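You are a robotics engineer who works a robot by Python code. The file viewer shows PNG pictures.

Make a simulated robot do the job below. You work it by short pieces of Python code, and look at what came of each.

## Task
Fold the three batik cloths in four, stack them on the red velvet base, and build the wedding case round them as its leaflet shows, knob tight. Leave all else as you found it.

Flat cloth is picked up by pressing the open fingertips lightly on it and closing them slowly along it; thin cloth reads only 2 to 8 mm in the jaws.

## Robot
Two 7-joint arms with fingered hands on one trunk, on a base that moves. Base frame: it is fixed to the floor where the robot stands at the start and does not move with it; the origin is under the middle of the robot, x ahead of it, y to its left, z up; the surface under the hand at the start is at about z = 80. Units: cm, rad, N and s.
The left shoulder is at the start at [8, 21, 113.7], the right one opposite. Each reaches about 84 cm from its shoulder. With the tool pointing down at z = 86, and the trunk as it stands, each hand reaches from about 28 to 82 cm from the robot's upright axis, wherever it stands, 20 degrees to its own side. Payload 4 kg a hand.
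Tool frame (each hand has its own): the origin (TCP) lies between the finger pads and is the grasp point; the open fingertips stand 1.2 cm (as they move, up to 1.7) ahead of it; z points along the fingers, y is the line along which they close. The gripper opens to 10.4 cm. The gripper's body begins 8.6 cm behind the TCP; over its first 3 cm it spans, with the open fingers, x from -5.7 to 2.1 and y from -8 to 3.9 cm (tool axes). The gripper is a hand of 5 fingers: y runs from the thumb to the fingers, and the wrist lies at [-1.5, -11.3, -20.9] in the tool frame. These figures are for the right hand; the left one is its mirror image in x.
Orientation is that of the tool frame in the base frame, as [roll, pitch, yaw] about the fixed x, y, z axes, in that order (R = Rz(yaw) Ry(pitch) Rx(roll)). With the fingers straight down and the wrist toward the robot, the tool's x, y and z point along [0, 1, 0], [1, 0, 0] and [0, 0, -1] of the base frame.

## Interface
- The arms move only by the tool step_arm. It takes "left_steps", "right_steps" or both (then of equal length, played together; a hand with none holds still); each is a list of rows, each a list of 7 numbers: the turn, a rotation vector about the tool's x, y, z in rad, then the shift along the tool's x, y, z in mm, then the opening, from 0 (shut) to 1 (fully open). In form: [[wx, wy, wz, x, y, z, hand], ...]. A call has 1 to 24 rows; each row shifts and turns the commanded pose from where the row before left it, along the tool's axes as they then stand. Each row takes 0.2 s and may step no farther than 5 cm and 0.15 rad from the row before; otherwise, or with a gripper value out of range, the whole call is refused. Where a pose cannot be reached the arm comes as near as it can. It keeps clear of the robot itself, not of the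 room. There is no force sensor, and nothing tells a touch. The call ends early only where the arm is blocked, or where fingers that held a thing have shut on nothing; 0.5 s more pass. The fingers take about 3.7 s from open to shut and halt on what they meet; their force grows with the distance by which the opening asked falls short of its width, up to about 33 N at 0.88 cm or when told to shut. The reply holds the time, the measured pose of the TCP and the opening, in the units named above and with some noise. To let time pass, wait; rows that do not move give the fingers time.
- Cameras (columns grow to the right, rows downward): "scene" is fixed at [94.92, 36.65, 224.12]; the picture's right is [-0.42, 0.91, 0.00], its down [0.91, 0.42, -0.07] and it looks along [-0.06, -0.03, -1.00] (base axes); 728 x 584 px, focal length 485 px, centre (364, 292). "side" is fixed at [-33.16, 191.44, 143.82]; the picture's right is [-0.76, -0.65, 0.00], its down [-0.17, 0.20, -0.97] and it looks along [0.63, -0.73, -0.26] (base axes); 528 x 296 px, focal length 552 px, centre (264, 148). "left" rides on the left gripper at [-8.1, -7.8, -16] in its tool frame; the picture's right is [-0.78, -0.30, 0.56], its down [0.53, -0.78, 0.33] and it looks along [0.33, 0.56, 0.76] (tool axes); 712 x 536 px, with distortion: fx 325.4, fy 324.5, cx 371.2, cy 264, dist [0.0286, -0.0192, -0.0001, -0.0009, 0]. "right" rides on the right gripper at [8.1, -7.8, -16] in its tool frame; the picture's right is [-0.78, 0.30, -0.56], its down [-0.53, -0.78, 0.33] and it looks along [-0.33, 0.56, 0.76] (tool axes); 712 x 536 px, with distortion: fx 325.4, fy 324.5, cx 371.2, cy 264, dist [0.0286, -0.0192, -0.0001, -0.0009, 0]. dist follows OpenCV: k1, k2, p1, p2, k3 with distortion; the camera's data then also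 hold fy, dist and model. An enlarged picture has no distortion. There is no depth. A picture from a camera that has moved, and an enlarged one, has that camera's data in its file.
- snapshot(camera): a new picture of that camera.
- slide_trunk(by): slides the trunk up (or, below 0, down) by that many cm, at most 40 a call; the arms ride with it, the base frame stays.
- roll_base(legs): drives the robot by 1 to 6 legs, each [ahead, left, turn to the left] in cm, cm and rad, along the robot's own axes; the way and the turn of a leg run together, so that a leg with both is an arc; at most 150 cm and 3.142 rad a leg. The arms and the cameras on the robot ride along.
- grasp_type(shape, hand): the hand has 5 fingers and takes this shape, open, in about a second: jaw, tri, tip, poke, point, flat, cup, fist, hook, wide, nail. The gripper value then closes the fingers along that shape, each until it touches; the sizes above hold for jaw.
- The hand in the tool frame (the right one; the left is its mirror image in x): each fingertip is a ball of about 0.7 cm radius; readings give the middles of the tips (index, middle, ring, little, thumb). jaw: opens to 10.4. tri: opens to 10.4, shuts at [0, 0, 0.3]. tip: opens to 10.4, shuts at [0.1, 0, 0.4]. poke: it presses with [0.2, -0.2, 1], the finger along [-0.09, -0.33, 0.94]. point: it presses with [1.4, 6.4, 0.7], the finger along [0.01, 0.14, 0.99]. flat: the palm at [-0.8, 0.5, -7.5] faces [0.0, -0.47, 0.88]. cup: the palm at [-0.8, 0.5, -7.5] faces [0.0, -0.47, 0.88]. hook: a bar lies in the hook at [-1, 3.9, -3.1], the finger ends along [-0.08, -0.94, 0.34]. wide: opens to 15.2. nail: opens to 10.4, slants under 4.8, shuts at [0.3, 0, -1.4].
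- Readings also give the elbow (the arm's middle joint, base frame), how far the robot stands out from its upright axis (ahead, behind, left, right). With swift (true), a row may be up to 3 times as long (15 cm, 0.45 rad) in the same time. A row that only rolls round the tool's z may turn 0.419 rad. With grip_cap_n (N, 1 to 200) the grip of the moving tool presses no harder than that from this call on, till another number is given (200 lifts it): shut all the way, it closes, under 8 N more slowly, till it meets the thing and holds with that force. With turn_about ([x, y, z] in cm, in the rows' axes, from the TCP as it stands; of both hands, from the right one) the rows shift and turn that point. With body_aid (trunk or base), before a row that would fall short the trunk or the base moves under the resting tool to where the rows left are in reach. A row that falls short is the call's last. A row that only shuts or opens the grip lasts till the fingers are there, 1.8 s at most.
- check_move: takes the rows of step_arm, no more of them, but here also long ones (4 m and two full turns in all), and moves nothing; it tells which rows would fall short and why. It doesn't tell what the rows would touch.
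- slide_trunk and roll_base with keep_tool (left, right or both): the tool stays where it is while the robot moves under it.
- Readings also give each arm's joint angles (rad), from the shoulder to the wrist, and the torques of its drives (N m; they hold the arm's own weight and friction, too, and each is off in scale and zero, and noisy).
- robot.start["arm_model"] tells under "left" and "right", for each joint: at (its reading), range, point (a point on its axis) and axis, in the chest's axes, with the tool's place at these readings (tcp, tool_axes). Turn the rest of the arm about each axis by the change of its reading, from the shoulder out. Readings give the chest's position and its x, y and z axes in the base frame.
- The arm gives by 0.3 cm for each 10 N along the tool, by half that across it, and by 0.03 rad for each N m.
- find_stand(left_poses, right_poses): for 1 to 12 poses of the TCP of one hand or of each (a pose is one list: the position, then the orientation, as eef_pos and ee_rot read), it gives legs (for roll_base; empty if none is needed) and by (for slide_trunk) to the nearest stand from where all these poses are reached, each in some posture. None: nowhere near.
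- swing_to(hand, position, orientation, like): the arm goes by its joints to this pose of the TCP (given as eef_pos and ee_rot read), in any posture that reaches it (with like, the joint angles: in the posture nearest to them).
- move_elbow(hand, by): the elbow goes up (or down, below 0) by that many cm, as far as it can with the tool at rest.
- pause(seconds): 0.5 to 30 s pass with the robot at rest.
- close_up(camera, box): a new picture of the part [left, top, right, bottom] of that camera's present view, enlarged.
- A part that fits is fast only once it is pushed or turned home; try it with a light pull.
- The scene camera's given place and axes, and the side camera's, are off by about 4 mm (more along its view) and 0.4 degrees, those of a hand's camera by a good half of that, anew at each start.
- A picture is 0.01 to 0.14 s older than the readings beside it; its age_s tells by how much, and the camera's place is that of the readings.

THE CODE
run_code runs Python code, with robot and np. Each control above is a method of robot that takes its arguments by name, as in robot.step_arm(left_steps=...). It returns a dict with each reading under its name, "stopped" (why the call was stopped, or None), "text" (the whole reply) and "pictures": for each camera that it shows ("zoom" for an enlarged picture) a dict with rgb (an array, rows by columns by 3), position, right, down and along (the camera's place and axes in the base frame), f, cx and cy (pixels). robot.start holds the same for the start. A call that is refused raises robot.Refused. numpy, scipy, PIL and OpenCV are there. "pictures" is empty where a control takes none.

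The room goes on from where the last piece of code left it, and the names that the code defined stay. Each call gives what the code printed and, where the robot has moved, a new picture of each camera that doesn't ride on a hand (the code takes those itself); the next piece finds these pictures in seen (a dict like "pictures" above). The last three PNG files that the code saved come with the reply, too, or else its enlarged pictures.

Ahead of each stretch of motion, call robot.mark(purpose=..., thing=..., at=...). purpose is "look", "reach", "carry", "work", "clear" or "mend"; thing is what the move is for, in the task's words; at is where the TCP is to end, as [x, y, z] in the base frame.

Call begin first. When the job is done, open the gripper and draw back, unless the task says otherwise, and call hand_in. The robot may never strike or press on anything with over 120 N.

Request:
begin()

```text
The code runs in /workdir/runs/start0.
time: 0.0
left_eef_pos: [57.21, 16.43, 98.31]
left_ee_rot: [-3.14, -0.002, 1.571]
left_gripper_width: 10.36
left_shape: jaw
left_fingertips: [[-0.57, 5.78, 0.27], [1.08, 5.85, 0.42], [2.78, 5.98, 0.03], [4.34, 5.72, -1.88], [-0.03, -5.91, 0.21]]
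left_joint angles: [-0.639, 1.107, 0.803, 1.637, -0.661, -1.709, -0.445]
left_joint torques: [0.5, 11.97, -4.25, 2.3, 0.45, 0.83, -0.15]
left_elbow: [28.2, 4.2, 99.1]
right_eef_pos: [53.74, -29.11, 108.86]
right_ee_rot: [-3.142, -0.002, 1.573]
right_gripper_width: 10.36
right_shape: jaw
right_fingertips: [[0.63, 5.78, 0.31], [-1.14, 5.94, 0.38], [-2.83, 5.87, -0.02], [-4.35, 5.69, -1.98], [0.02, -5.86, 0.22]]
right_joint angles: [0.92, 1.504, -0.867, 1.602, 1.14, -1.717, 0.475]
right_joint torques: [1.17, 13.91, 4.43, 0.61, -0.43, 0.73, -0.02]
right_elbow: [24.9, -45.7, 110.4]
trunk travel left (down, up): [-51.2, 32.8]
robot x, y, heading: [-0.23, -0.13, 0.004]
stands out: [65.0, 27.0, 30.0, 53.0]
chest position: [0.33, -0.13, 113.72]
chest axes: [[1.0, 0.0, -0.0029], [0.0, 1.0, 0.0011], [0.0029, -0.0011, 1.0]]
at 0 s; pictures: scene, side
```

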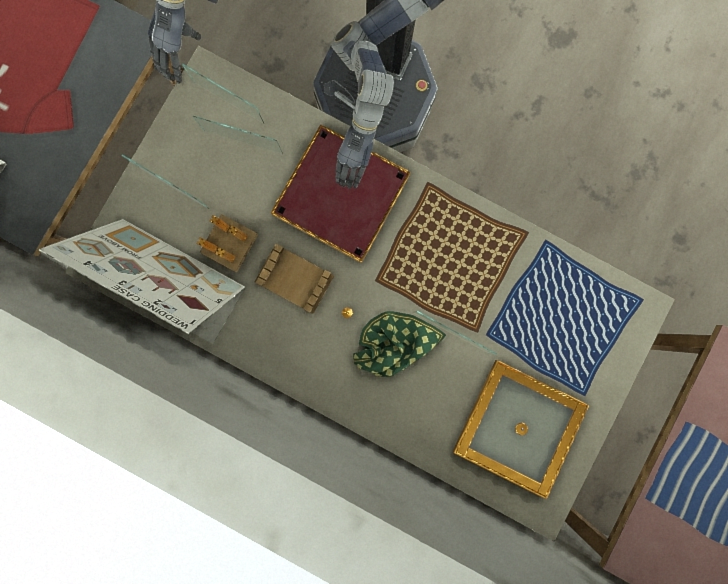

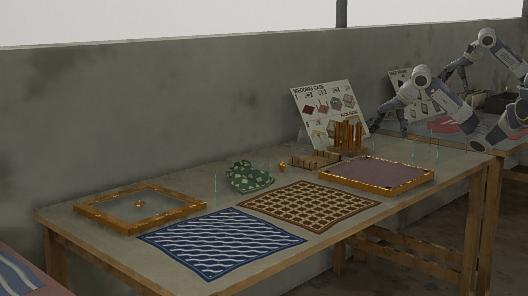

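```python
from PIL import Image
import cv2, json
def save(p,name):
    Image.fromarray(np.asarray(p['rgb']).astype(np.uint8)).save(name)
print(robot.start.keys())
print(robot.start['arm_model'])
r=robot.close_up(camera='side',box=[280,70,390,160]); print(r['text']); print(r['pictures'].keys())
p=r['pictures']['zoom']; print({k:v for k,v in p.items() if k!='rgb'}, p['rgb'].shape)
save(p,'a.png')
r=robot.close_up(camera='scene',box=[30,200,260,350]); save(r['pictures']['zoom'],'b.png')
r=robot.snapshot(camera='left'); save(r['pictures']['left'],'c.png')
```

```text
dict_keys(['stopped', 'text', 'time', 'left_eef_pos', 'left_ee_rot', 'left_gripper_width', 'left_shape', 'left_fingertips', 'left_joint angles', 'left_joint torques', 'left_elbow', 'right_eef_pos', 'right_ee_rot', 'right_gripper_width', 'right_shape', 'right_fingertips', 'right_joint angles', 'right_joint torques', 'right_elbow', 'trunk travel left (down, up)', 'robot x, y, heading', 'stands out', 'chest position', 'chest axes', 'pictures', 'arm_model'])
{'left': {'at': [-0.63897, 1.10741, 0.80285, 1.6366, -0.66113, -1.70938, -0.44593], 'range': [[-1.8675, 1.8675], [-1.15192, 2.16421], [-2.56563, 2.56563], [0.03491, 2.56563], [-2.86234, 2.86234], [-2.00713, 2.00713], [-3.00197, 3.00197]], 'point': [[7.65, 21.14, 7.01], [7.67, 21.13, 0.01], [14.14, 16.32, -3.99], [27.9, 4.32, -14.57], [32.4, 9.44, -7.51], [45.2, 18.15, 5.76], [49.44, 18.15, 0.19]], 'axis': [[-0.0029, 0.0011, 1.0], [-0.5963, -0.8027, -0.0008], [-0.7194, 0.5339, 0.4443], [-0.158, -0.7486, 0.6439], [-0.6277, -0.4272, -0.6507], [0.3433, -0.9022, 0.2611], [-0.6052, 0.0001, 0.796]], 'slides': [False, False, False, False, False, False, False], 'tcp': [56.64, 16.65, -15.11], 'tool_axes': [[0.0, 1.0, -0.0001], [1.0, 0.0, 0.0043], [0.0043, -0.0001, -1.0]]},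 'right': {'at': [0.91892, 1.50395, -0.86673, 1.60239, 1.13953, -1.71723, 0.47473], 'range': [[-1.8675, 1.8675], [-1.15192, 2.16421], [-2.56563, 2.56563], [0.03491, 2.56563], [-2.86234, 2.86234], [-2.00713, 2.00713], [-3.00197, 3.00197]], 'point': [[7.65, -20.86, 7.06], [7.67, -20.87, 0.06], [13.12, -28.01, -0.52], [24.57, -45.53, -3.16], [29.19, -39.62, 3.15], [41.65, -30.36, 16.39], [45.89, -30.36, 10.82]], 'axis': [[0.0029, -0.0011, -1.0], [-0.795, -0.6066, -0.0016], [0.6055, -0.7933, -0.0642], [-0.4859, -0.4323, 0.7596], [0.6109, 0.4536, 0.6489], [0.3648, -0.8887, 0.2778], [0.606, 0.0001, -0.7954]], 'slides': [False, False, False, False, False, False, False], 'tcp': [53.1, -28.87, -4.47], 'tool_axes': [[-0.0014, 1.0, -0.001], [1.0, 0.0014, 0.0053], [0.0053, -0.001, -1.0]]}}
3.29 times; it has an f, cx and cy of its own
dict_keys(['zoom'])
{'position': array([-33.16, 191.44, 143.82]), 'right': array([-0.7599, -0.65  ,  0.    ]), 'down': array([-0.1675,  0.1958, -0.9662]), 'along': array([ 0.6281, -0.7342, -0.2577]), 'f': 1816.6, 'cx': 30.5, 'cy': 256.5, 'age_s': 0.072} (296, 528, 3)
at 0 s; pictures: a.png, b.png, c.png
```

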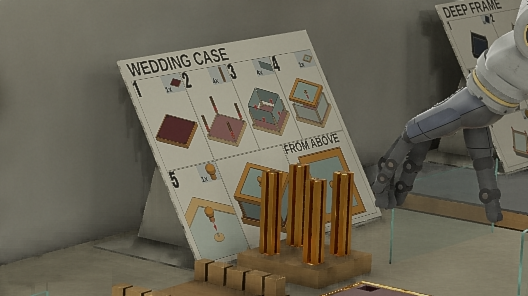

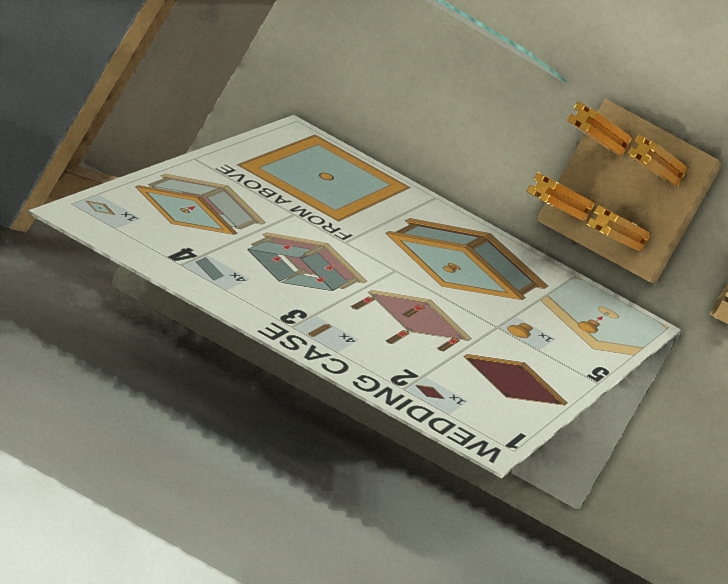

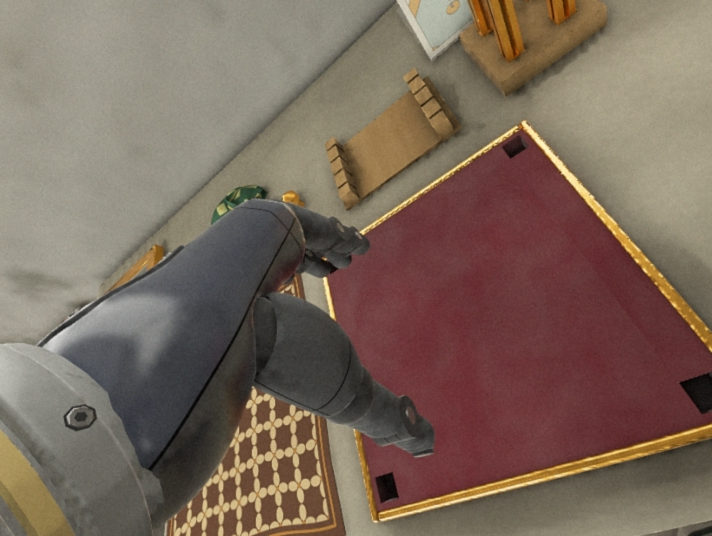

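```python
r=robot.close_up(camera='scene',box=[90,220,215,325]); p=r['pictures']['zoom']; Image.fromarray(p['rgb'][::-1,::-1]).save('a.png')
r=robot.close_up(camera='side',box=[300,85,370,130]); save(r['pictures']['zoom'],'b.png')
r=robot.snapshot(camera='right'); save(r['pictures']['right'],'c.png')
print({k:v for k,v in r['pictures']['right'].items() if k!='rgb'})
```

```text
{'position': array([ 45.97, -21.15, 124.88]), 'right': array([ 0.2977, -0.776 ,  0.556 ]), 'down': array([-0.7754, -0.5364, -0.3333]), 'along': array([ 0.5568, -0.3319, -0.7615]), 'f': 325.4, 'cx': 371.2, 'cy': 264.0, 'fy': 324.5, 'dist': array([ 0.0286, -0.0192, -0.0001, -0.0009,  0.    ]), 'model': 'radial', 'age_s': 0.046}
at 0 s; pictures: a.png, b.png, c.png
```

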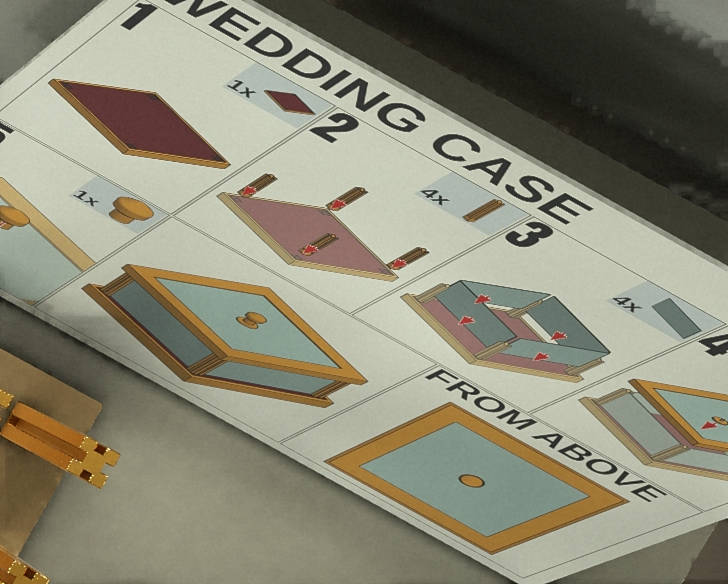

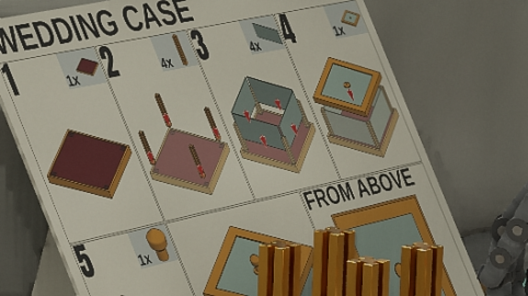

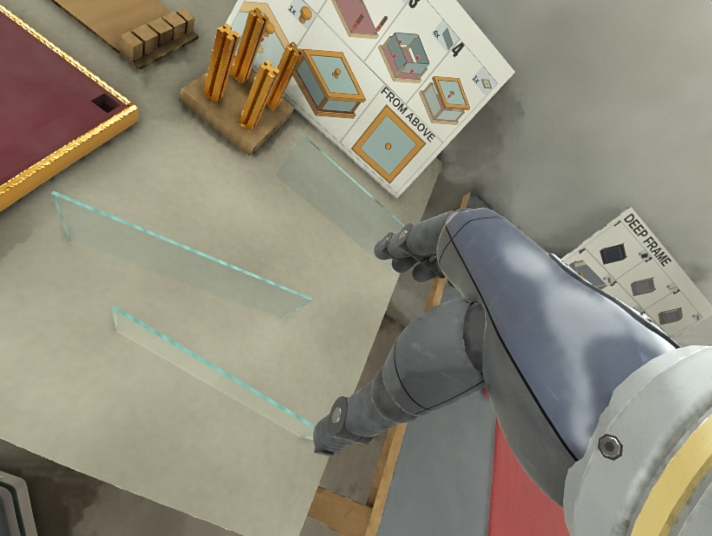

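```python
from scipy.spatial.transform import Rotation as Rot
def ray(p,u,v):
    if 'dist' in p and p['dist'] is not None:
        K=np.array([[p['f'],0,p['cx']],[0,p.get('fy',p['f']),p['cy']],[0,0,1]])
        x,y=cv2.undistortPoints(np.array([[[u,v]]],float),K,np.array(p['dist']))[0,0]
    else:
        x=(u-p['cx'])/p['f']; y=(v-p['cy'])/p['f']
    d=np.array(p['along'])+x*np.array(p['right'])+y*np.array(p['down'])
    return np.array(p['position'],float), d/np.linalg.norm(d)
def onz(p,u,v,z):
    o,d=ray(p,u,v); return o+d*(z-o[2])/d[2]
def proj(p,P):
    P=np.asarray(P,float); Q=P-np.array(p['position'])
    z=Q@np.array(p['along']); x=Q@np.array(p['right'])/z; y=Q@np.array(p['down'])/z
    if 'dist' in p and p['dist'] is not None:
        k1,k2,p1,p2,k3=p['dist']; r2=x*x+y*y; s=1+k1*r2+k2*r2*r2+k3*r2**3
        x,y=x*s+2*p1*x*y+p2*(r2+2*x*x), y*s+p1*(r2+2*y*y)+2*p2*x*y
    return np.stack([p['cx']+p['f']*x,p['cy']+p.get('fy',p['f'])*y],-1)
def tri(*obs):
    A=np.zeros((3,3));b=np.zeros(3); rs=[]
    for p,u,v in obs:
        o,d=ray(p,u,v); M=np.eye(3)-np.outer(d,d); A+=M;b+=M@o; rs.append((o,M))
    X=np.linalg.solve(A,b)
    return X,[round(float(np.linalg.norm(M@(X-o))),2) for o,M in rs]
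def ortho(p,xr,yr,z,s=10,name=None,grid=5,marks=None):
    # picture: up = +x, left = +y
    xs=np.arange(xr[1],xr[0],-1/s); ys=np.arange(yr[1],yr[0],-1/s)
    X,Y=np.meshgrid(xs,ys,indexing='ij'); P=np.stack([X,Y,np.full_like(X,z)],-1)
    uv=proj(p,P).astype(np.float32)
    im=cv2.remap(np.ascontiguousarray(p['rgb']),uv[...,0],uv[...,1],cv2.INTER_CUBIC)
    raw=im.copy()
    if grid:
        ov=im.copy()
        for x in np.arange(np.ceil(xr[0]/grid)*grid,xr[1],grid):
            r=int(round((xr[1]-x)*s)); cv2.line(ov,(0,r),(im.shape[1],r),(255,255,255),1)
        for y in np.arange(np.ceil(yr[0]/grid)*grid,yr[1],grid):
            c=int(round((yr[1]-y)*s)); cv2.line(ov,(c,0),(c,im.shape[0]),(255,255,255),1)
        im=cv2.addWeighted(ov,0.25,im,0.75,0)
        for x in np.arange(np.ceil(xr[0]/grid)*grid,xr[1],grid):
            r=int(round((xr[1]-x)*s)); cv2.putText(im,'%g'%x,(2,r-2),0,0.4,(255,255,0),1)
        for y in np.arange(np.ceil(yr[0]/grid)*grid,yr[1],grid):
            c=int(round((yr[1]-y)*s)); cv2.putText(im,'%g'%y,(c+2,12),0,0.4,(0,255,255),1)
    if marks is not None:
        for m in marks:
            cv2.drawMarker(im,(int(round((yr[1]-m[1])*s)),int(round((xr[1]-m[0])*s))),(255,0,255),cv2.MARKER_CROSS,10,1)
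    if name: Image.fromarray(im).save(name)
    return raw
def zoom(cam,box,name=None):
    p=robot.close_up(camera=cam,box=[int(round(b)) for b in box])['pictures']['zoom']
    if name: save(p,name)
    return p
def snap(cam,name=None):
    p=robot.snapshot(camera=cam)['pictures'][cam]
    if name: save(p,name)
    return p
CAM={'scene':snap('scene'),'side':snap('side')}
def zoomat(cam,P,half,name=None):
    p=CAM[cam] if cam in CAM else snap(cam)
    u,v=proj(p,P); H,W=p['rgb'].shape[:2]; hw=half; hh=half*H/W
    u=min(max(u,hw),W-hw); v=min(max(v,hh),H-hh)
    return zoom(cam,[u-hw,v-hh,u+hw,v+hh],name)
S0=CAM['scene']; D0=CAM['side']; L0=snap('left'); R0=snap('right')
ortho(S0,(25,115),(-55,125),80,s=7,name='a.png',grid=10)
z1=zoomat('scene',[80,58,80],70,'b.png')
z2=zoomat('side',[80,62,84],60,'c.png')
```

```text
at 0 s; pictures: a.png, b.png, c.png
```

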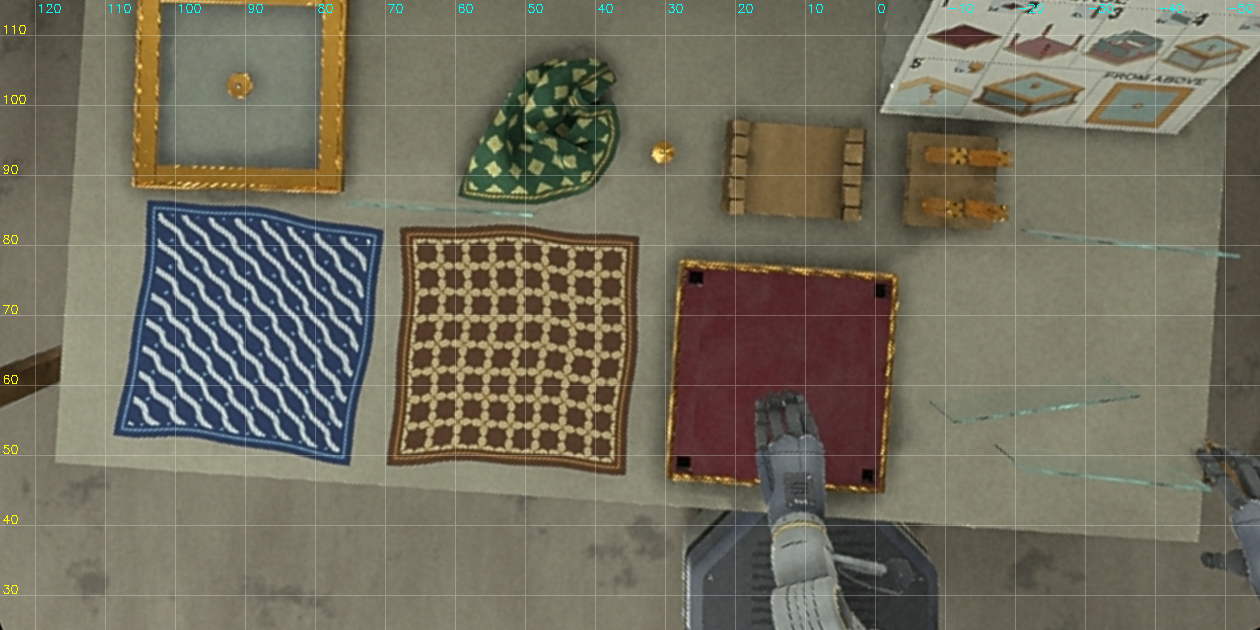

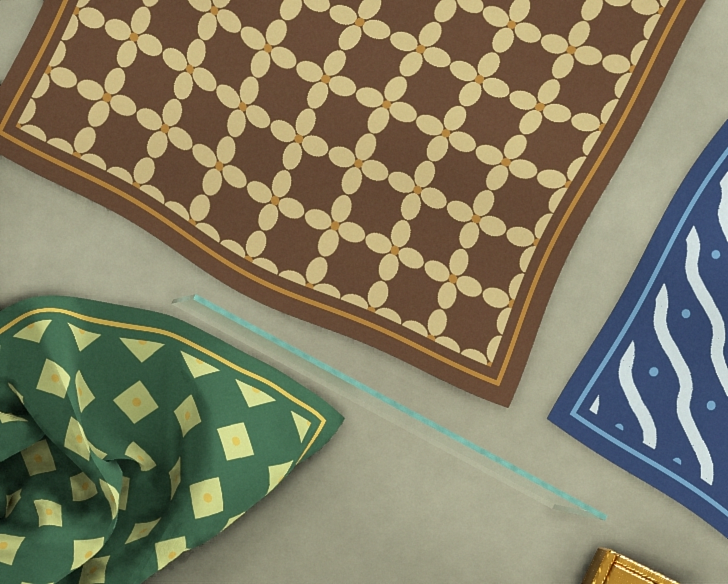

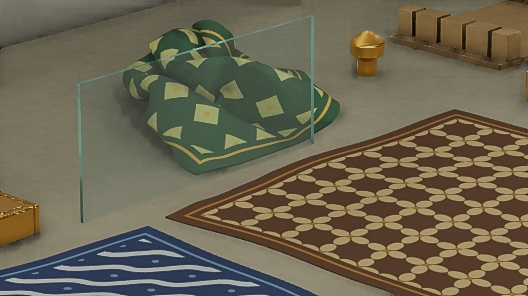

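```python
z3=zoomat('scene',[88,-9,85],45,'a.png')
z4=zoomat('scene',[103,91,82],85,'b.png')
z5=zoomat('side',[103,91,82],85,'c.png')
```

```text
at 0 s; pictures: a.png, b.png, c.png
```

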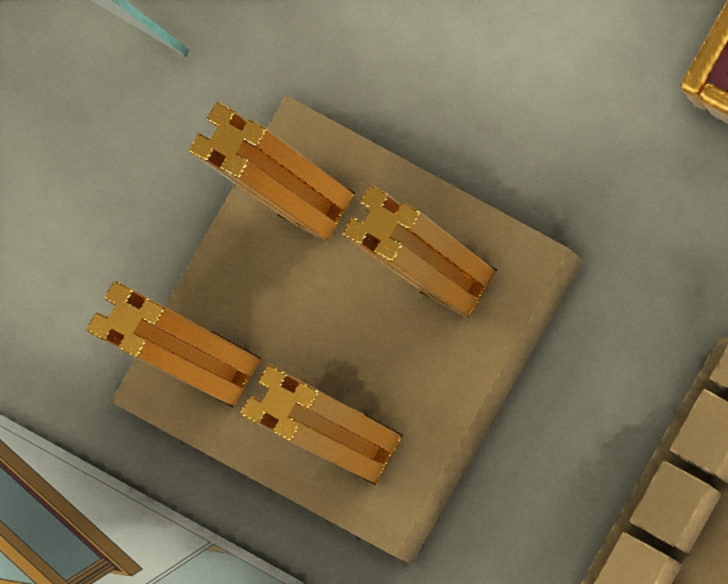

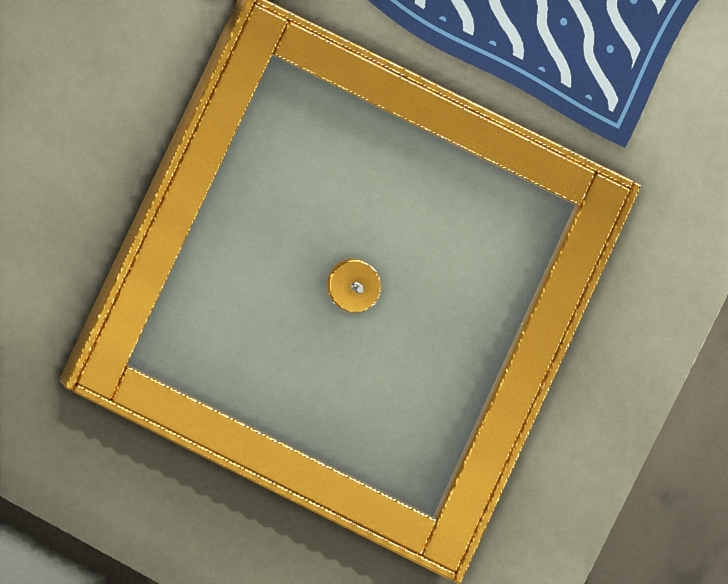

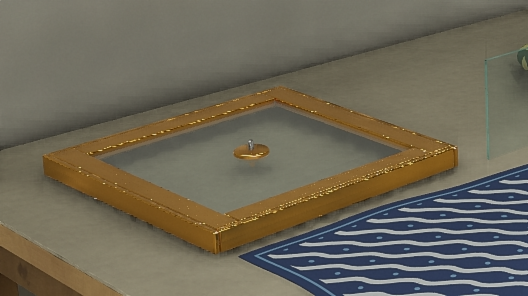

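```python
z6=zoom('right',[160,0,340,160],'a.png')
z7=zoom('left',[440,90,600,210],'b.png')
z8=zoomat('side',[93,30,82],44,'c.png')
```

```text
at 0 s; pictures: a.png, b.png, c.png
```

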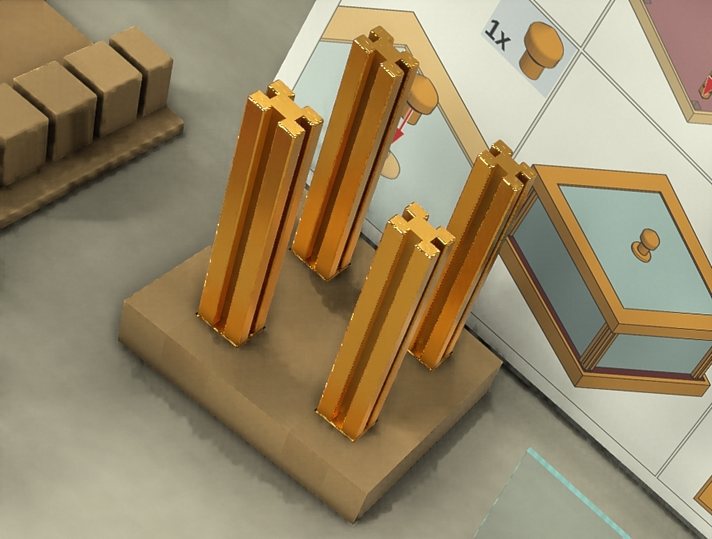

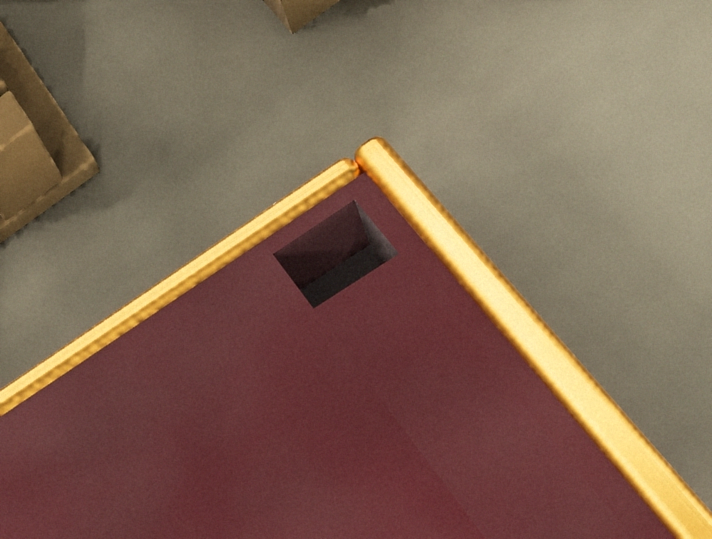

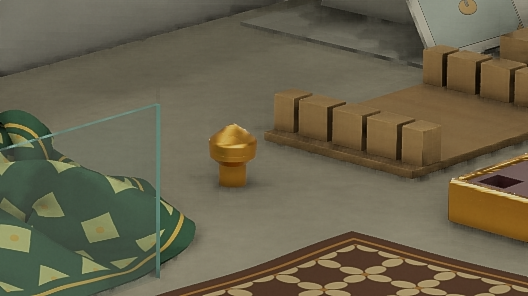

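```python
zb_scene=zoom('scene',[262,118,432,268],'a.png')
zb_side=zoom('side',[310,140,450,205],'b.png')
zb_r=zoom('right',[40,50,160,140],'c.png')
```

```text
at 0 s; pictures: a.png, b.png, c.png
```

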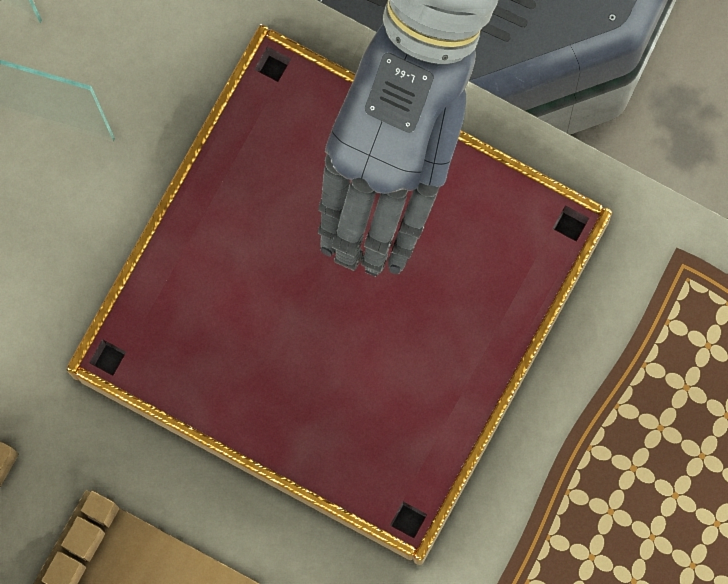

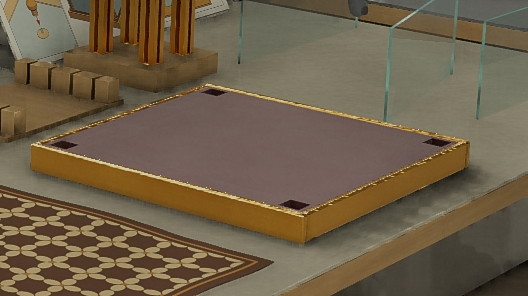

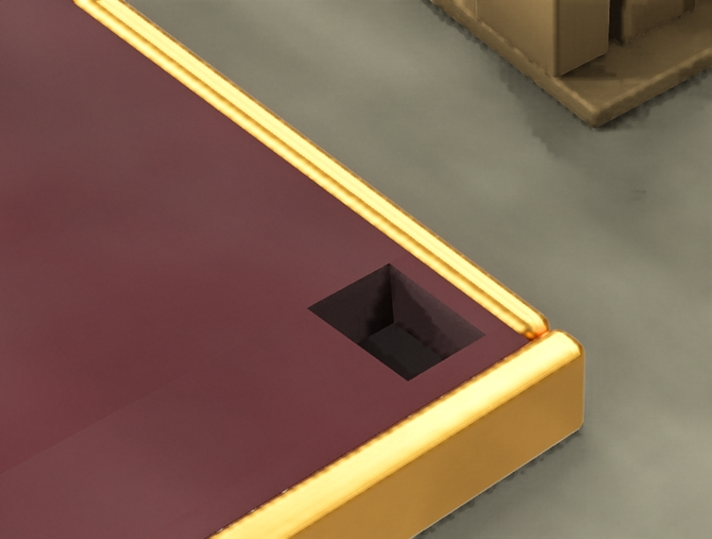

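```python
zp_scene=zoom('scene',[110,55,310,215],'a.png')
zp_side=zoom('side',[360,115,500,190],'b.png')
zp_r=zoom('right',[30,130,430,450],'c.png')
```

```text
at 0 s; pictures: a.png, b.png, c.png
```

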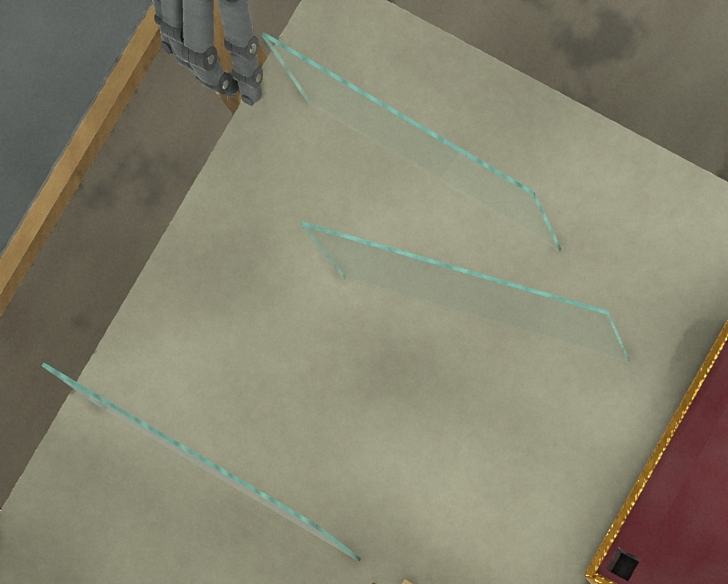

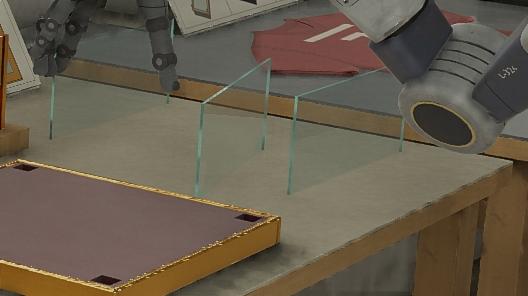

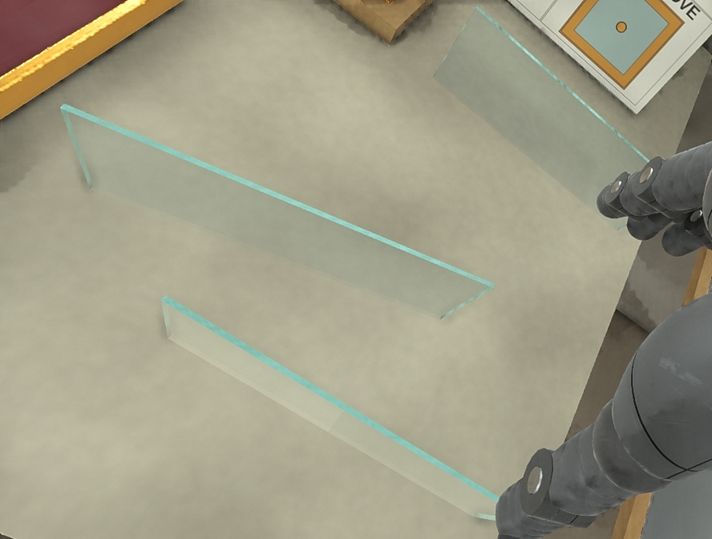

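```python
from scipy.optimize import least_squares
OBS={
'sFR_a':[('left',z7,355,200),('right',zb_r,485,336)],
'sFR_b':[('left',z7,398,252),('right',zb_r,408,381)],
'sFR_c':[('left',z7,314,308),('right',zb_r,307,308)],
'sFR_d':[('left',z7,273,254),('right',zb_r,389,264)],
'sFR':[('left',z7,335.5,253),('right',zb_r,398,322),('scene',zb_scene,108,358),('side',zb_side,213.5,92)],
'sNR':[('scene',zb_scene,273,66),('side',zb_side,438,142)],
'sNL':[('scene',zb_scene,571,223),('side',zb_side,294,205),('left',L0,387,486)],
'sFL':[('scene',zb_scene,408,519),('side',zb_side,64,145)],
'p2TL':[('scene',zp_scene,609,313),('side',zp_side,202,103),('right',zp_r,63,106)],
'p2BL':[('scene',zp_scene,628,360),('side',zp_side,197,196),('right',zp_r,90,187)],
'p2TR':[('scene',zp_scene,303,224),('side',zp_side,269,59),('right',zp_r,493,286)],
'p2BR':[('scene',zp_scene,344,277),('side',zp_side,263,150),('right',zp_r,442,318)],
'p1TL':[('scene',zp_scene,535,193),('side',zp_side,296,98),('right',zp_r,164,298)],
'p1BL':[('scene',zp_scene,560,249),('side',zp_side,290,194),('right',zp_r,168,337)],
'p1BR':[('scene',zp_scene,308,101),('side',zp_side,402,152),('right',zp_r,478,516)],
'p3BL':[('scene',zp_scene,360,559),('side',zp_side,51,139),('right',zp_r,433,77)],
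'p3BR':[('scene',zp_scene,105,408),('side',zp_side,168,102)],
'p4TR':[('scene',z1,193,297),('side',z2,312,16)],
'p4TL':[('scene',z1,606,518),('side',z2,79,84)],
'p4BR':[('scene',z1,175,301),('side',z2,312,143)],
'p4BL':[('scene',z1,558,507),('side',z2,82,222)],
'brownFL':[('scene',z1,510,407),('side',z2,165,217)],
'blueFR':[('scene',z1,547,418),('side',z2,149,226)],
'greenC':[('scene',z1,345,419),('side',z2,196,176)],
'brownNR':[('scene',zb_scene,678,248),('side',zb_side,274,262)],
'blueFL':[('scene',z4,627,148),('side',z5,238,256)],
'stud':[('scene',z4,357,286),('side',z5,251,141)],
'postNR':[('scene',z3,228,139),('right',z6,420,229)],
'postNL':[('scene',z3,381,222),('right',z6,285,108)],
'postFR':[('scene',z3,124,318),('right',z6,505,165)],
'postFL':[('scene',z3,280,402),('right',z6,385,52)],
}
CORR={c:np.zeros(6) for c in ['scene','side','left','right']}
def cor(p,c):
    # c: rotation vector and shift in the camera's own axes
    M=np.array([p['right'],p['down'],p['along']]).T
    U,_,Vt=np.linalg.svd(M); M=U@Vt
    M2=M@Rot.from_rotvec(c[:3]).as_matrix()
    q=dict(p); q['right'],q['down'],q['along']=M2.T; q['position']=np.array(p['position'])+M@c[3:]
    return q
def BA(OBS,extra=None):
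    names=list(OBS); cams=list(CORR)
    X0=np.array([tri(*[(cor(p,CORR[c]),u,v) for c,p,u,v in OBS[n]])[0] for n in names])
    def res(x):
        C=x[:24].reshape(4,6); X=x[24:].reshape(-1,3); r=[]
        for i,n in enumerate(names):
            for c,p,u,v in OBS[n]:
                r+=list((proj(cor(p,C[cams.index(c)]),X[i])-[u,v])/1.5)
        for j,c in enumerate(cams):
            k=1 if c in('scene','side') else 0.55
            r+=list(C[j,:3]/(0.005*k))+list(C[j,3:]/(np.array([.3,.3,.6])*k))
        if extra: r+=extra(dict(zip(names,X)))
        return np.array(r)
    s=least_squares(res,np.r_[np.concatenate([CORR[c] for c in cams]),X0.ravel()],loss='soft_l1')
    C=s.x[:24].reshape(4,6)
    for j,c in enumerate(cams): CORR[c]=C[j]
    return dict(zip(names,s.x[24:].reshape(-1,3))),s
def extra(X):
    tb=['p2BL','p2BR','p1BL','p1BR','p3BL','p3BR','p4BR','p4BL']
    z=np.array([X[n][2] for n in tb]); r=list((z-z.mean())/0.1)
    r+=[(X[n][2]-z.mean()-0.15)/0.1 for n in ['brownFL','blueFR','brownNR','blueFL']]
    s=np.array([X[n][2] for n in ['sFR','sNR','sNL','sFL']]); r+=list((s-s.mean())/0.03)
    return r
PT,s=BA(OBS,extra)
np.set_printoptions(precision=2,suppress=True,linewidth=150)
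for n in PT: print(n,PT[n],[np.round(proj(cor(p,CORR[c]),PT[n])-[u,v],1).tolist() for c,p,u,v in OBS[n]])
for c in CORR: print(c,np.degrees(CORR[c][:3]),CORR[c][3:])
d=lambda a,b: round(float(np.linalg.norm(PT[a]-PT[b])),2)
print(d('sFR','sNR'),d('sNR','sNL'),d('sNL','sFL'),d('sFL','sFR'),d('p2TL','p2TR'),d('p4TL','p4TR'),d('sFR_a','sFR_b'),d('sFR_b','sFR_c'),d('sFR_c','sFR_d'),d('sFR_d','sFR_a'))
```

```text
sFR_a [75.4   0.31 82.56] [[0.3, 0.3], [0.2, -0.3]]
sFR_b [73.32  0.44 82.58] [[0.4, 0.5], [0.3, -0.5]]
sFR_c [73.45  2.56 82.56] [[-0.4, -0.4], [-0.2, 0.4]]
sFR_d [75.57  2.44 82.54] [[0.0, 0.1], [0.0, -0.1]]
sFR [74.4   1.42 82.6 ] [[-0.2, -0.1], [-0.2, 0.2], [-0.5, 0.0], [0.0, 0.1]]
sNR [48.42  3.03 82.6 ] [[-0.1, -0.9], [-1.3, 0.5]]
sNL [49.93 29.   82.6 ] [[0.2, 0.5], [1.4, -0.0], [-0.3, -0.4]]
sFL [75.92 27.36 82.6 ] [[0.1, 0.4], [0.6, -0.2]]
p2TL [58.3  -6.18 90.79] [[-1.6, 0.1], [0.5, 0.8], [-0.4, -0.3]]
p2BL [58.22 -6.2  80.21] [[1.2, -0.0], [-0.7, 5.6], [0.8, 0.6]]
p2TR [ 61.95 -30.66  90.68] [[-0.5, -0.1], [0.5, 0.3], [-0.4, -0.4]]
p2BR [ 61.95 -30.84  80.07] [[0.1, 0.3], [0.1, -0.9], [-0.1, 0.3]]
p1TL [ 52.15 -15.47  90.67] [[-0.8, 1.1], [0.6, -0.4], [-0.4, 0.2]]
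p1BL [ 52.05 -15.47  80.11] [[1.4, 0.1], [-0.5, 0.0], [0.7, 0.5]]
p1BR [ 49.56 -40.4   80.04] [[-0.6, -0.7], [-0.5, -1.0], [-0.9, -0.2]]
p3BL [ 82.79 -19.08  80.08] [[0.1, -0.2], [-0.3, -0.3], [0.1, 0.0]]
p3BR [ 80.36 -43.84  80.1 ] [[-0.1, -0.2], [-0.3, 0.4]]
p4TR [85.3  49.63 90.73] [[0.1, 0.2], [0.3, 0.0]]
p4TL [86.67 74.41 90.78] [[-0.1, -0.2], [-0.3, -0.0]]
p4BR [85.16 49.8  80.1 ] [[-0.0, 0.1], [0.1, 0.1]]
p4BL [86.58 74.61 80.14] [[-0.4, -0.6], [-1.0, 0.7]]
brownFL [82.56 69.81 80.22] [[0.3, 0.3], [0.5, -0.5]]
blueFR [82.21 71.97 80.23] [[0.1, -0.2], [-0.3, -0.5]]
greenC [87.18 61.49 80.03] [[-0.0, -0.1], [-0.2, -0.0]]
brownNR [47.4  37.24 80.22] [[0.3, 0.1], [0.2, -0.9]]
blueFL [ 86.29 106.25  80.25] [[-0.0, -0.1], [-0.2, -0.2]]
stud [102.67  91.94  83.16] [[0.3, 0.7], [1.4, 0.3]]
postNR [ 86.09 -11.31  93.42] [[0.1, -0.0], [0.1, 0.0]]
postNL [86.46 -5.35 93.42] [[-0.2, 0.0], [-0.2, 0.0]]
postFR [ 93.11 -11.78  93.39] [[0.8, 0.0], [1.1, 0.1]]
postFL [93.46 -5.75 93.36] [[-0.2, 0.0], [-0.3, -0.0]]
scene [-0.23  0.46 -0.37] [ 0.1   0.23 -0.41]
side [-0.    0.08  0.07] [ 0.12 -0.04  0.35]
left [-0.03  0.04  0.09] [0.07 0.09 0.2 ]
right [0.03 0.09 0.16] [ 0.06 -0.04 -0.15]
26.03 26.02 26.04 25.99 24.76 24.81 2.09 2.12 2.13 2.13
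at 0 s; pictures: none, as the robot has not moved
```

```python
_zoom0=zoom; _snap0=snap
def zoom(cam,box,name=None): return cor(_zoom0(cam,box,name),CORR[cam])
def snap(cam,name=None): return cor(_snap0(cam,name),CORR[cam])
CAM={'scene':snap('scene'),'side':snap('side')}
zg=zoomat('scene',[96,49,82],60,'a.png')
zgs=zoomat('side',[96,49,82],44,'b.png')
zt=zoom('side',[260,140,528,296],'c.png')
```

```text
at 0 s; pictures: a.png, b.png, c.png
```

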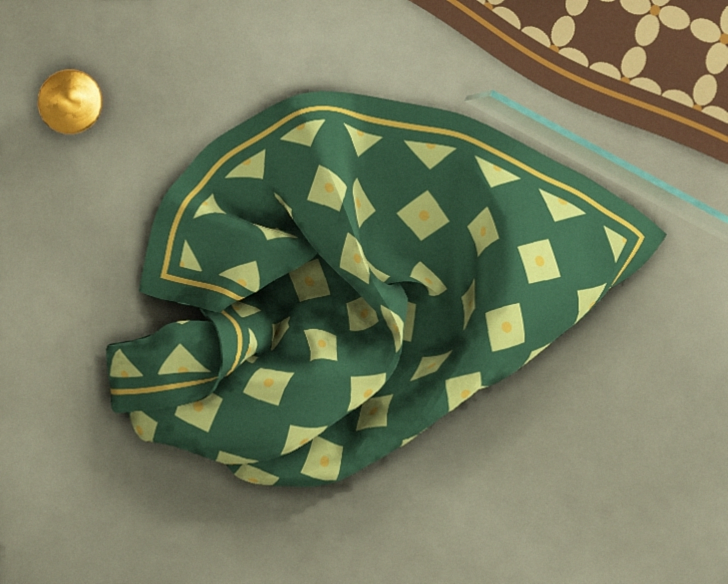

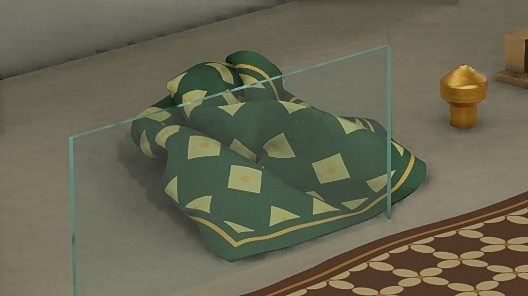

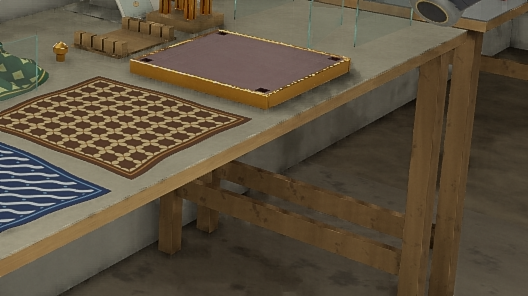

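```python
zr=zoomat('scene',[91,13,82],48,'a.png')
zl=zoom('left',[310,55,480,215],'b.png')
zrob=zoom('scene',[280,0,480,160],'c.png')
```

```text
at 0 s; pictures: a.png, b.png, c.png
```

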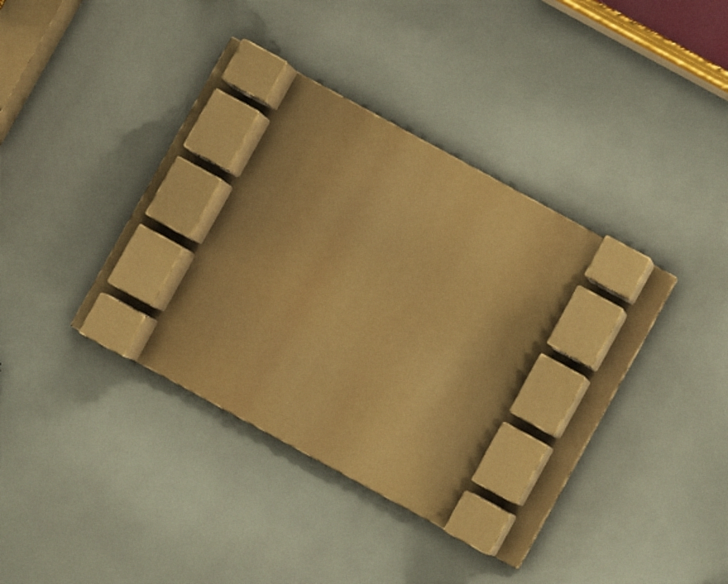

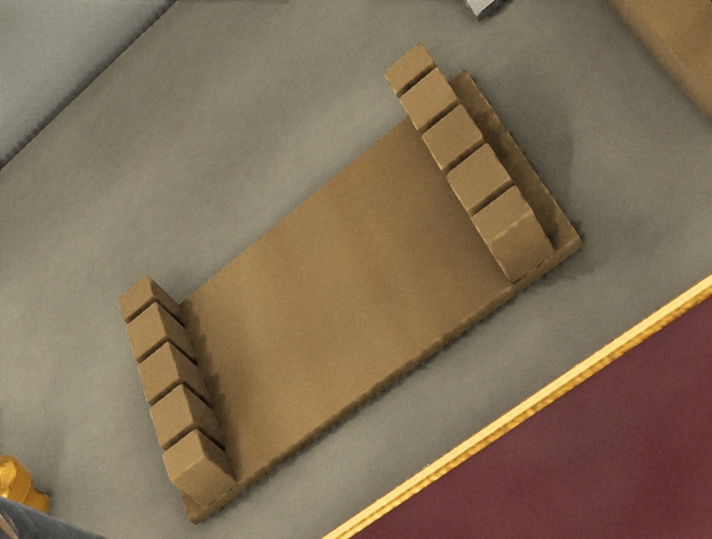

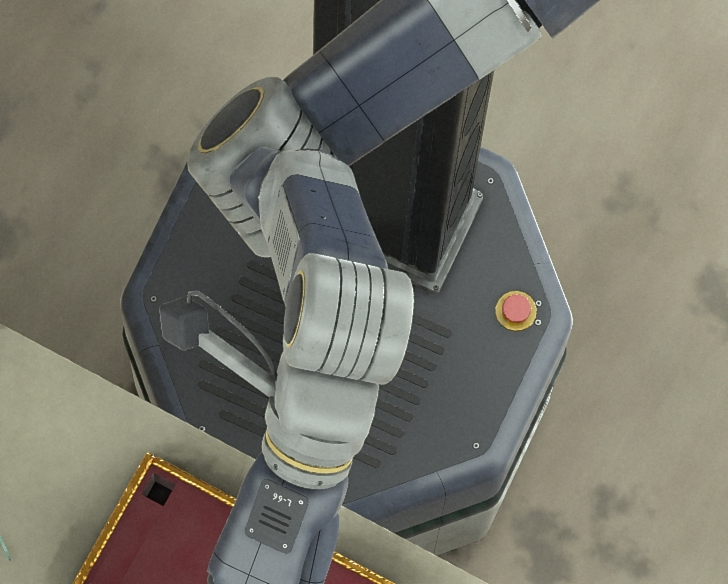

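```python
# rack: block top corners seen in scene (zr) and left (zl)
for a,b in [((217,88),(484,143)),((178,156),(455,104)),((243,39),(514,186)),((586,268),(198,428))]:
    print(tri((zr,*a),(zl,*b)))
print('slots at z=83.5')
for a in [(243,99),(204,166),(167,234),(130,302),(602,295),(565,363),(528,432),(490,500)]:
    print(onz(zr,*a,83.5))
S=CAM['scene']
print('table',[onz(S,*a,80.1) for a in [(198,45),(674,298),(554,540)]])
print('brown',[onz(S,*a,80.2) for a in [(428,182),(528,232),(477,331),(375,280)]])
print('blue',[onz(S,*a,80.2) for a in [(546,240),(643,298),(587,394),(487,335)]])
print('green',tri((zg,666,235),(zgs,232,262)),onz(zg,141,293,82))
print('column',onz(zrob,436,290,25),onz(zrob,482,190,25),'base',onz(zrob,505,510,25),onz(zrob,122,300,25))
AM=robot.start['arm_model']
def fk(h,q,full=False):
    m=AM[h]; R=np.eye(3); t=np.zeros(3); pts=[];axs=[]
    for i in range(7):
        p=np.array(m['point'][i]); a=np.array(m['axis'][i]); a=a/np.linalg.norm(a)
        pts.append(R@p+t); axs.append(R@a)
        Ri=Rot.from_rotvec(a*(q[i]-m['at'][i])).as_matrix()
        t=t+R@(p-Ri@p); R=R@Ri
    P=R@np.array(m['tcp'])+t; T=R@np.array(m['tool_axes']).T
    return (P,T,np.array(pts),np.array(axs)) if full else (P,T)
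for h in ['left','right']:
    P,T,pts,axs=fk(h,[0]*7,True); print(h,P,'\n',T,'\n',pts,'\n',axs)
```

```text
(array([86.44,  5.12, 85.13]), [0.13, 0.13])
(array([89.41,  4.98, 85.14]), [0.06, 0.06])
(array([84.26,  5.11, 84.49]), [0.07, 0.07])
(array([86.59, 20.73, 83.25]), [0.01, 0.01])
slots at z=83.5
[86.29  5.97 83.5 ]
[89.27  5.74 83.5 ]
[92.24  5.59 83.5 ]
[95.21  5.45 83.5 ]
[87.29 21.75 83.5 ]
[90.26 21.59 83.5 ]
[93.26 21.44 83.5 ]
[96.24 21.24 83.5 ]
table [array([ 38.48, -44.64,  80.1 ]), array([ 48.21, 118.87,  80.1 ]), array([127.85, 114.18,  80.1 ])]
brown [array([47.43, 37.35, 80.2 ]), array([48.56, 71.04, 80.2 ]), array([82.24, 69.24, 80.2 ]), array([81.28, 35.36, 80.2 ])]
blue [array([48.48, 76.95, 80.2 ]), array([ 52.19, 110.35,  80.2 ]), array([ 85.41, 106.32,  80.2 ]), array([82.06, 72.43, 80.2 ])]
green (array([87.17, 61.41, 80.08]), [0.04, 0.04]) [100.65  39.13  82.  ]
column [-5.96  8.32 25.  ] [-19.25   8.14  25.  ] base [14.51 26.55 25.  ] [ 10.75 -24.28  25.  ]
left [  4.39  19.53 -83.54] 
 [[-0.   0.8 -0.6]
 [ 1.  -0.  -0. ]
 [-0.  -0.6 -0.8]] 
 [[  7.65  21.14   7.01]
 [  7.67  21.13   0.01]
 [  7.7   21.11  -8.99]
 [  5.76  21.09 -30.  ]
 [  7.79  21.08 -39.6 ]
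 [  7.85  21.05 -59.99]
 [  7.87  21.04 -66.99]] 
 [[-0.  0.  1.]
 [ 0. -1.  0.]
 [-0.  0.  1.]
 [ 0. -1.  0.]
 [-0.  0.  1.]
 [ 0. -1.  0.]
 [-0.  0.  1.]]
right [  4.37 -19.46 -83.49] 
 [[ 0.   0.8 -0.6]
 [ 1.  -0.  -0. ]
 [-0.  -0.6 -0.8]] 
 [[  7.65 -20.86   7.06]
 [  7.67 -20.87   0.06]
 [  7.7  -20.88  -8.94]
 [  5.75 -20.91 -29.95]
 [  7.77 -20.91 -39.54]
 [  7.84 -20.93 -59.94]
 [  7.85 -20.93 -66.94]] 
 [[ 0. -0. -1.]
 [-0. -1.  0.]
 [ 0. -0. -1.]
 [-0. -1.  0.]
 [ 0. -0. -1.]
 [-0. -1.  0.]
 [ 0. -0. -1.]]
at 0 s; pictures: none, as the robot has not moved
```

```python
print(tri((zr,243,39),(zl,527,205)),tri((zr,217,88),(zl,512,181)),tri((zr,185,146),(zl,485,143)))
ortho(zr,(82,100),(1,25),83.2,s=40,name='a.png',grid=1)
def Rd(psi,pitch=0,roll=0):
    # fingers down, closing line at heading psi (deg); pitch>0 tips the fingers toward +y_tool; roll about y_tool
    B=np.array([[0,1,0],[1,0,0],[0,0,-1.]]).T
    return Rot.from_euler('z',psi,degrees=True).as_matrix()@B@Rot.from_euler('x',-pitch,degrees=True).as_matrix()@Rot.from_euler('y',roll,degrees=True).as_matrix()
def tochest(P,R,stand):
    x,y,th,z=stand; Rc=Rot.from_euler('z',th,degrees=True).as_matrix()
    return Rc.T@(np.array(P)-[x+0.3,y,z]),Rc.T@R
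def ik(h,P,R,q0,w=0.0,qref=None):
    rg=np.array(AM[h]['range']); q=np.clip(np.array(q0,float),rg[:,0],rg[:,1])
    for it in range(80):
        p,T,pts,axs=fk(h,q,True)
        e=np.r_[(P-p)/20,Rot.from_matrix(R@T.T).as_rotvec()]
        if np.linalg.norm(e)<1e-4: break
        J=np.vstack([np.cross(axs,p-pts).T/20,axs.T])
        dq=J.T@np.linalg.solve(J@J.T+1e-3*np.eye(6),e)
        dq*=min(1,0.4/np.abs(dq).max())
        q=np.clip(q+dq,rg[:,0],rg[:,1])
    return q,np.linalg.norm(e)
def sols(h,P,R,stand,n=40,seed=0):
    p,r=tochest(P,R,stand); rg=np.array(AM[h]['range']); rs=np.random.RandomState(seed); out=[]
    for i in range(n):
        q,e=ik(h,p,r,rs.uniform(rg[:,0],rg[:,1])*0.7)
        if e<1e-3:
            m=np.minimum(q-rg[:,0],rg[:,1]-q).min(); out.append((m,q,fk(h,q,True)[2][3]))
    out.sort(key=lambda a:-a[0]); return out
def show(h,P,R,stand,k=3,n=40):
    o=sols(h,P,R,stand,n); print(h,np.array(P),len(o))
    for m,q,e in o[:k]: print('   m %.2f'%m,q,'elbow',e)
st=(26,52,-3.3,130)
show('right',[86,62,88.6],Rd(-3.2),st)
show('right',[86.8,13.9,89.5],Rd(-3.2),st)
show('right',[64.3,38,81],Rd(-2),st)
show('left',[65.5,68,81],Rd(-2),st)
show('right',[58,53,81],Rd(88),st)
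show('left',[71,53,81],Rd(-92),st)
```

```text
(array([84.18,  4.97, 83.49]), [0.02, 0.02]) (array([86.3 ,  4.79, 83.04]), [0.02, 0.02]) (array([88.86,  4.71, 83.24]), [0.03, 0.03])
right [86.  62.  88.6] 22
   m 0.61 [-1.03  1.15  1.51  0.64 -1.59 -0.69  0.55] elbow [ 19.95   3.6  -12.38]
   m 0.61 [-1.03  1.17  1.58  0.64 -1.67 -0.66  0.55] elbow [ 20.11   3.93 -11.53]
   m 0.61 [-0.85  0.9   0.49  0.64 -0.78 -0.96  0.7 ] elbow [ 21.83  -3.43 -19.93]
right [86.8 13.9 89.5] 24
   m 1.00 [ 0.65  0.71 -0.62  1.04  0.48 -1.01 -0.16] elbow [ 21.63 -32.97 -23.67]
   m 1.00 [ 0.8   0.82 -0.99  1.04  0.66 -0.92 -0.  ] elbow [ 21.25 -37.3  -21.15]
   m 1.00 [ 0.76  0.78 -0.86  1.04  0.6  -0.96 -0.06] elbow [ 21.3  -35.77 -22.21]
right [64.3 38.  81. ] 24
   m 0.81 [ 0.13 -0.26 -0.37  1.76 -0.26 -0.89  0.28] elbow [ -1.83 -20.43 -28.46]
   m 0.81 [ 0.2  -0.27 -0.42  1.76 -0.26 -0.88  0.25] elbow [ -1.97 -19.78 -28.4 ]
   m 0.81 [-0.18 -0.24 -0.14  1.76 -0.25 -0.91  0.37] elbow [ -1.16 -22.8  -28.62]
left [65.5 68.  81. ] 24
   m 0.76 [-0.59 -0.33  0.36  1.8  -0.09 -0.88  0.35] elbow [ -2.27  27.03 -27.76]
   m 0.76 [-0.4  -0.32  0.23  1.8  -0.09 -0.87  0.27] elbow [ -2.71  25.06 -27.94]
   m 0.76 [-0.44 -0.32  0.25  1.8  -0.09 -0.87  0.28] elbow [ -2.63  25.44 -27.91]
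right [58 53 81] 30
   m 0.71 [ 0.79  0.59 -1.86  1.55  1.02 -0.88 -0.77] elbow [ 18.51 -34.39 -24.51]
   m 0.70 [ 0.53  0.03 -1.    1.55  0.62 -1.3  -1.2 ] elbow [  6.67 -22.22 -29.96]
   m 0.70 [ 0.42  0.02 -0.89  1.55  0.62 -1.3  -1.21] elbow [  6.6  -22.09 -29.96]
left [71 53 81] 20
   m 0.72 [ 0.34  0.43 -0.77  1.17  0.92 -1.28 -1.3 ] elbow [ 17.9   26.14 -27.82]
   m 0.71 [ 0.31  0.42 -0.72  1.17  0.9  -1.3  -1.31] elbow [ 17.73  25.7  -27.96]
   m 0.70 [ 0.56  0.99 -1.86  1.17 -1.39  0.73  2.  ] elbow [ 28.28  36.14 -15.94]
at 0 s; pictures: a.png
```

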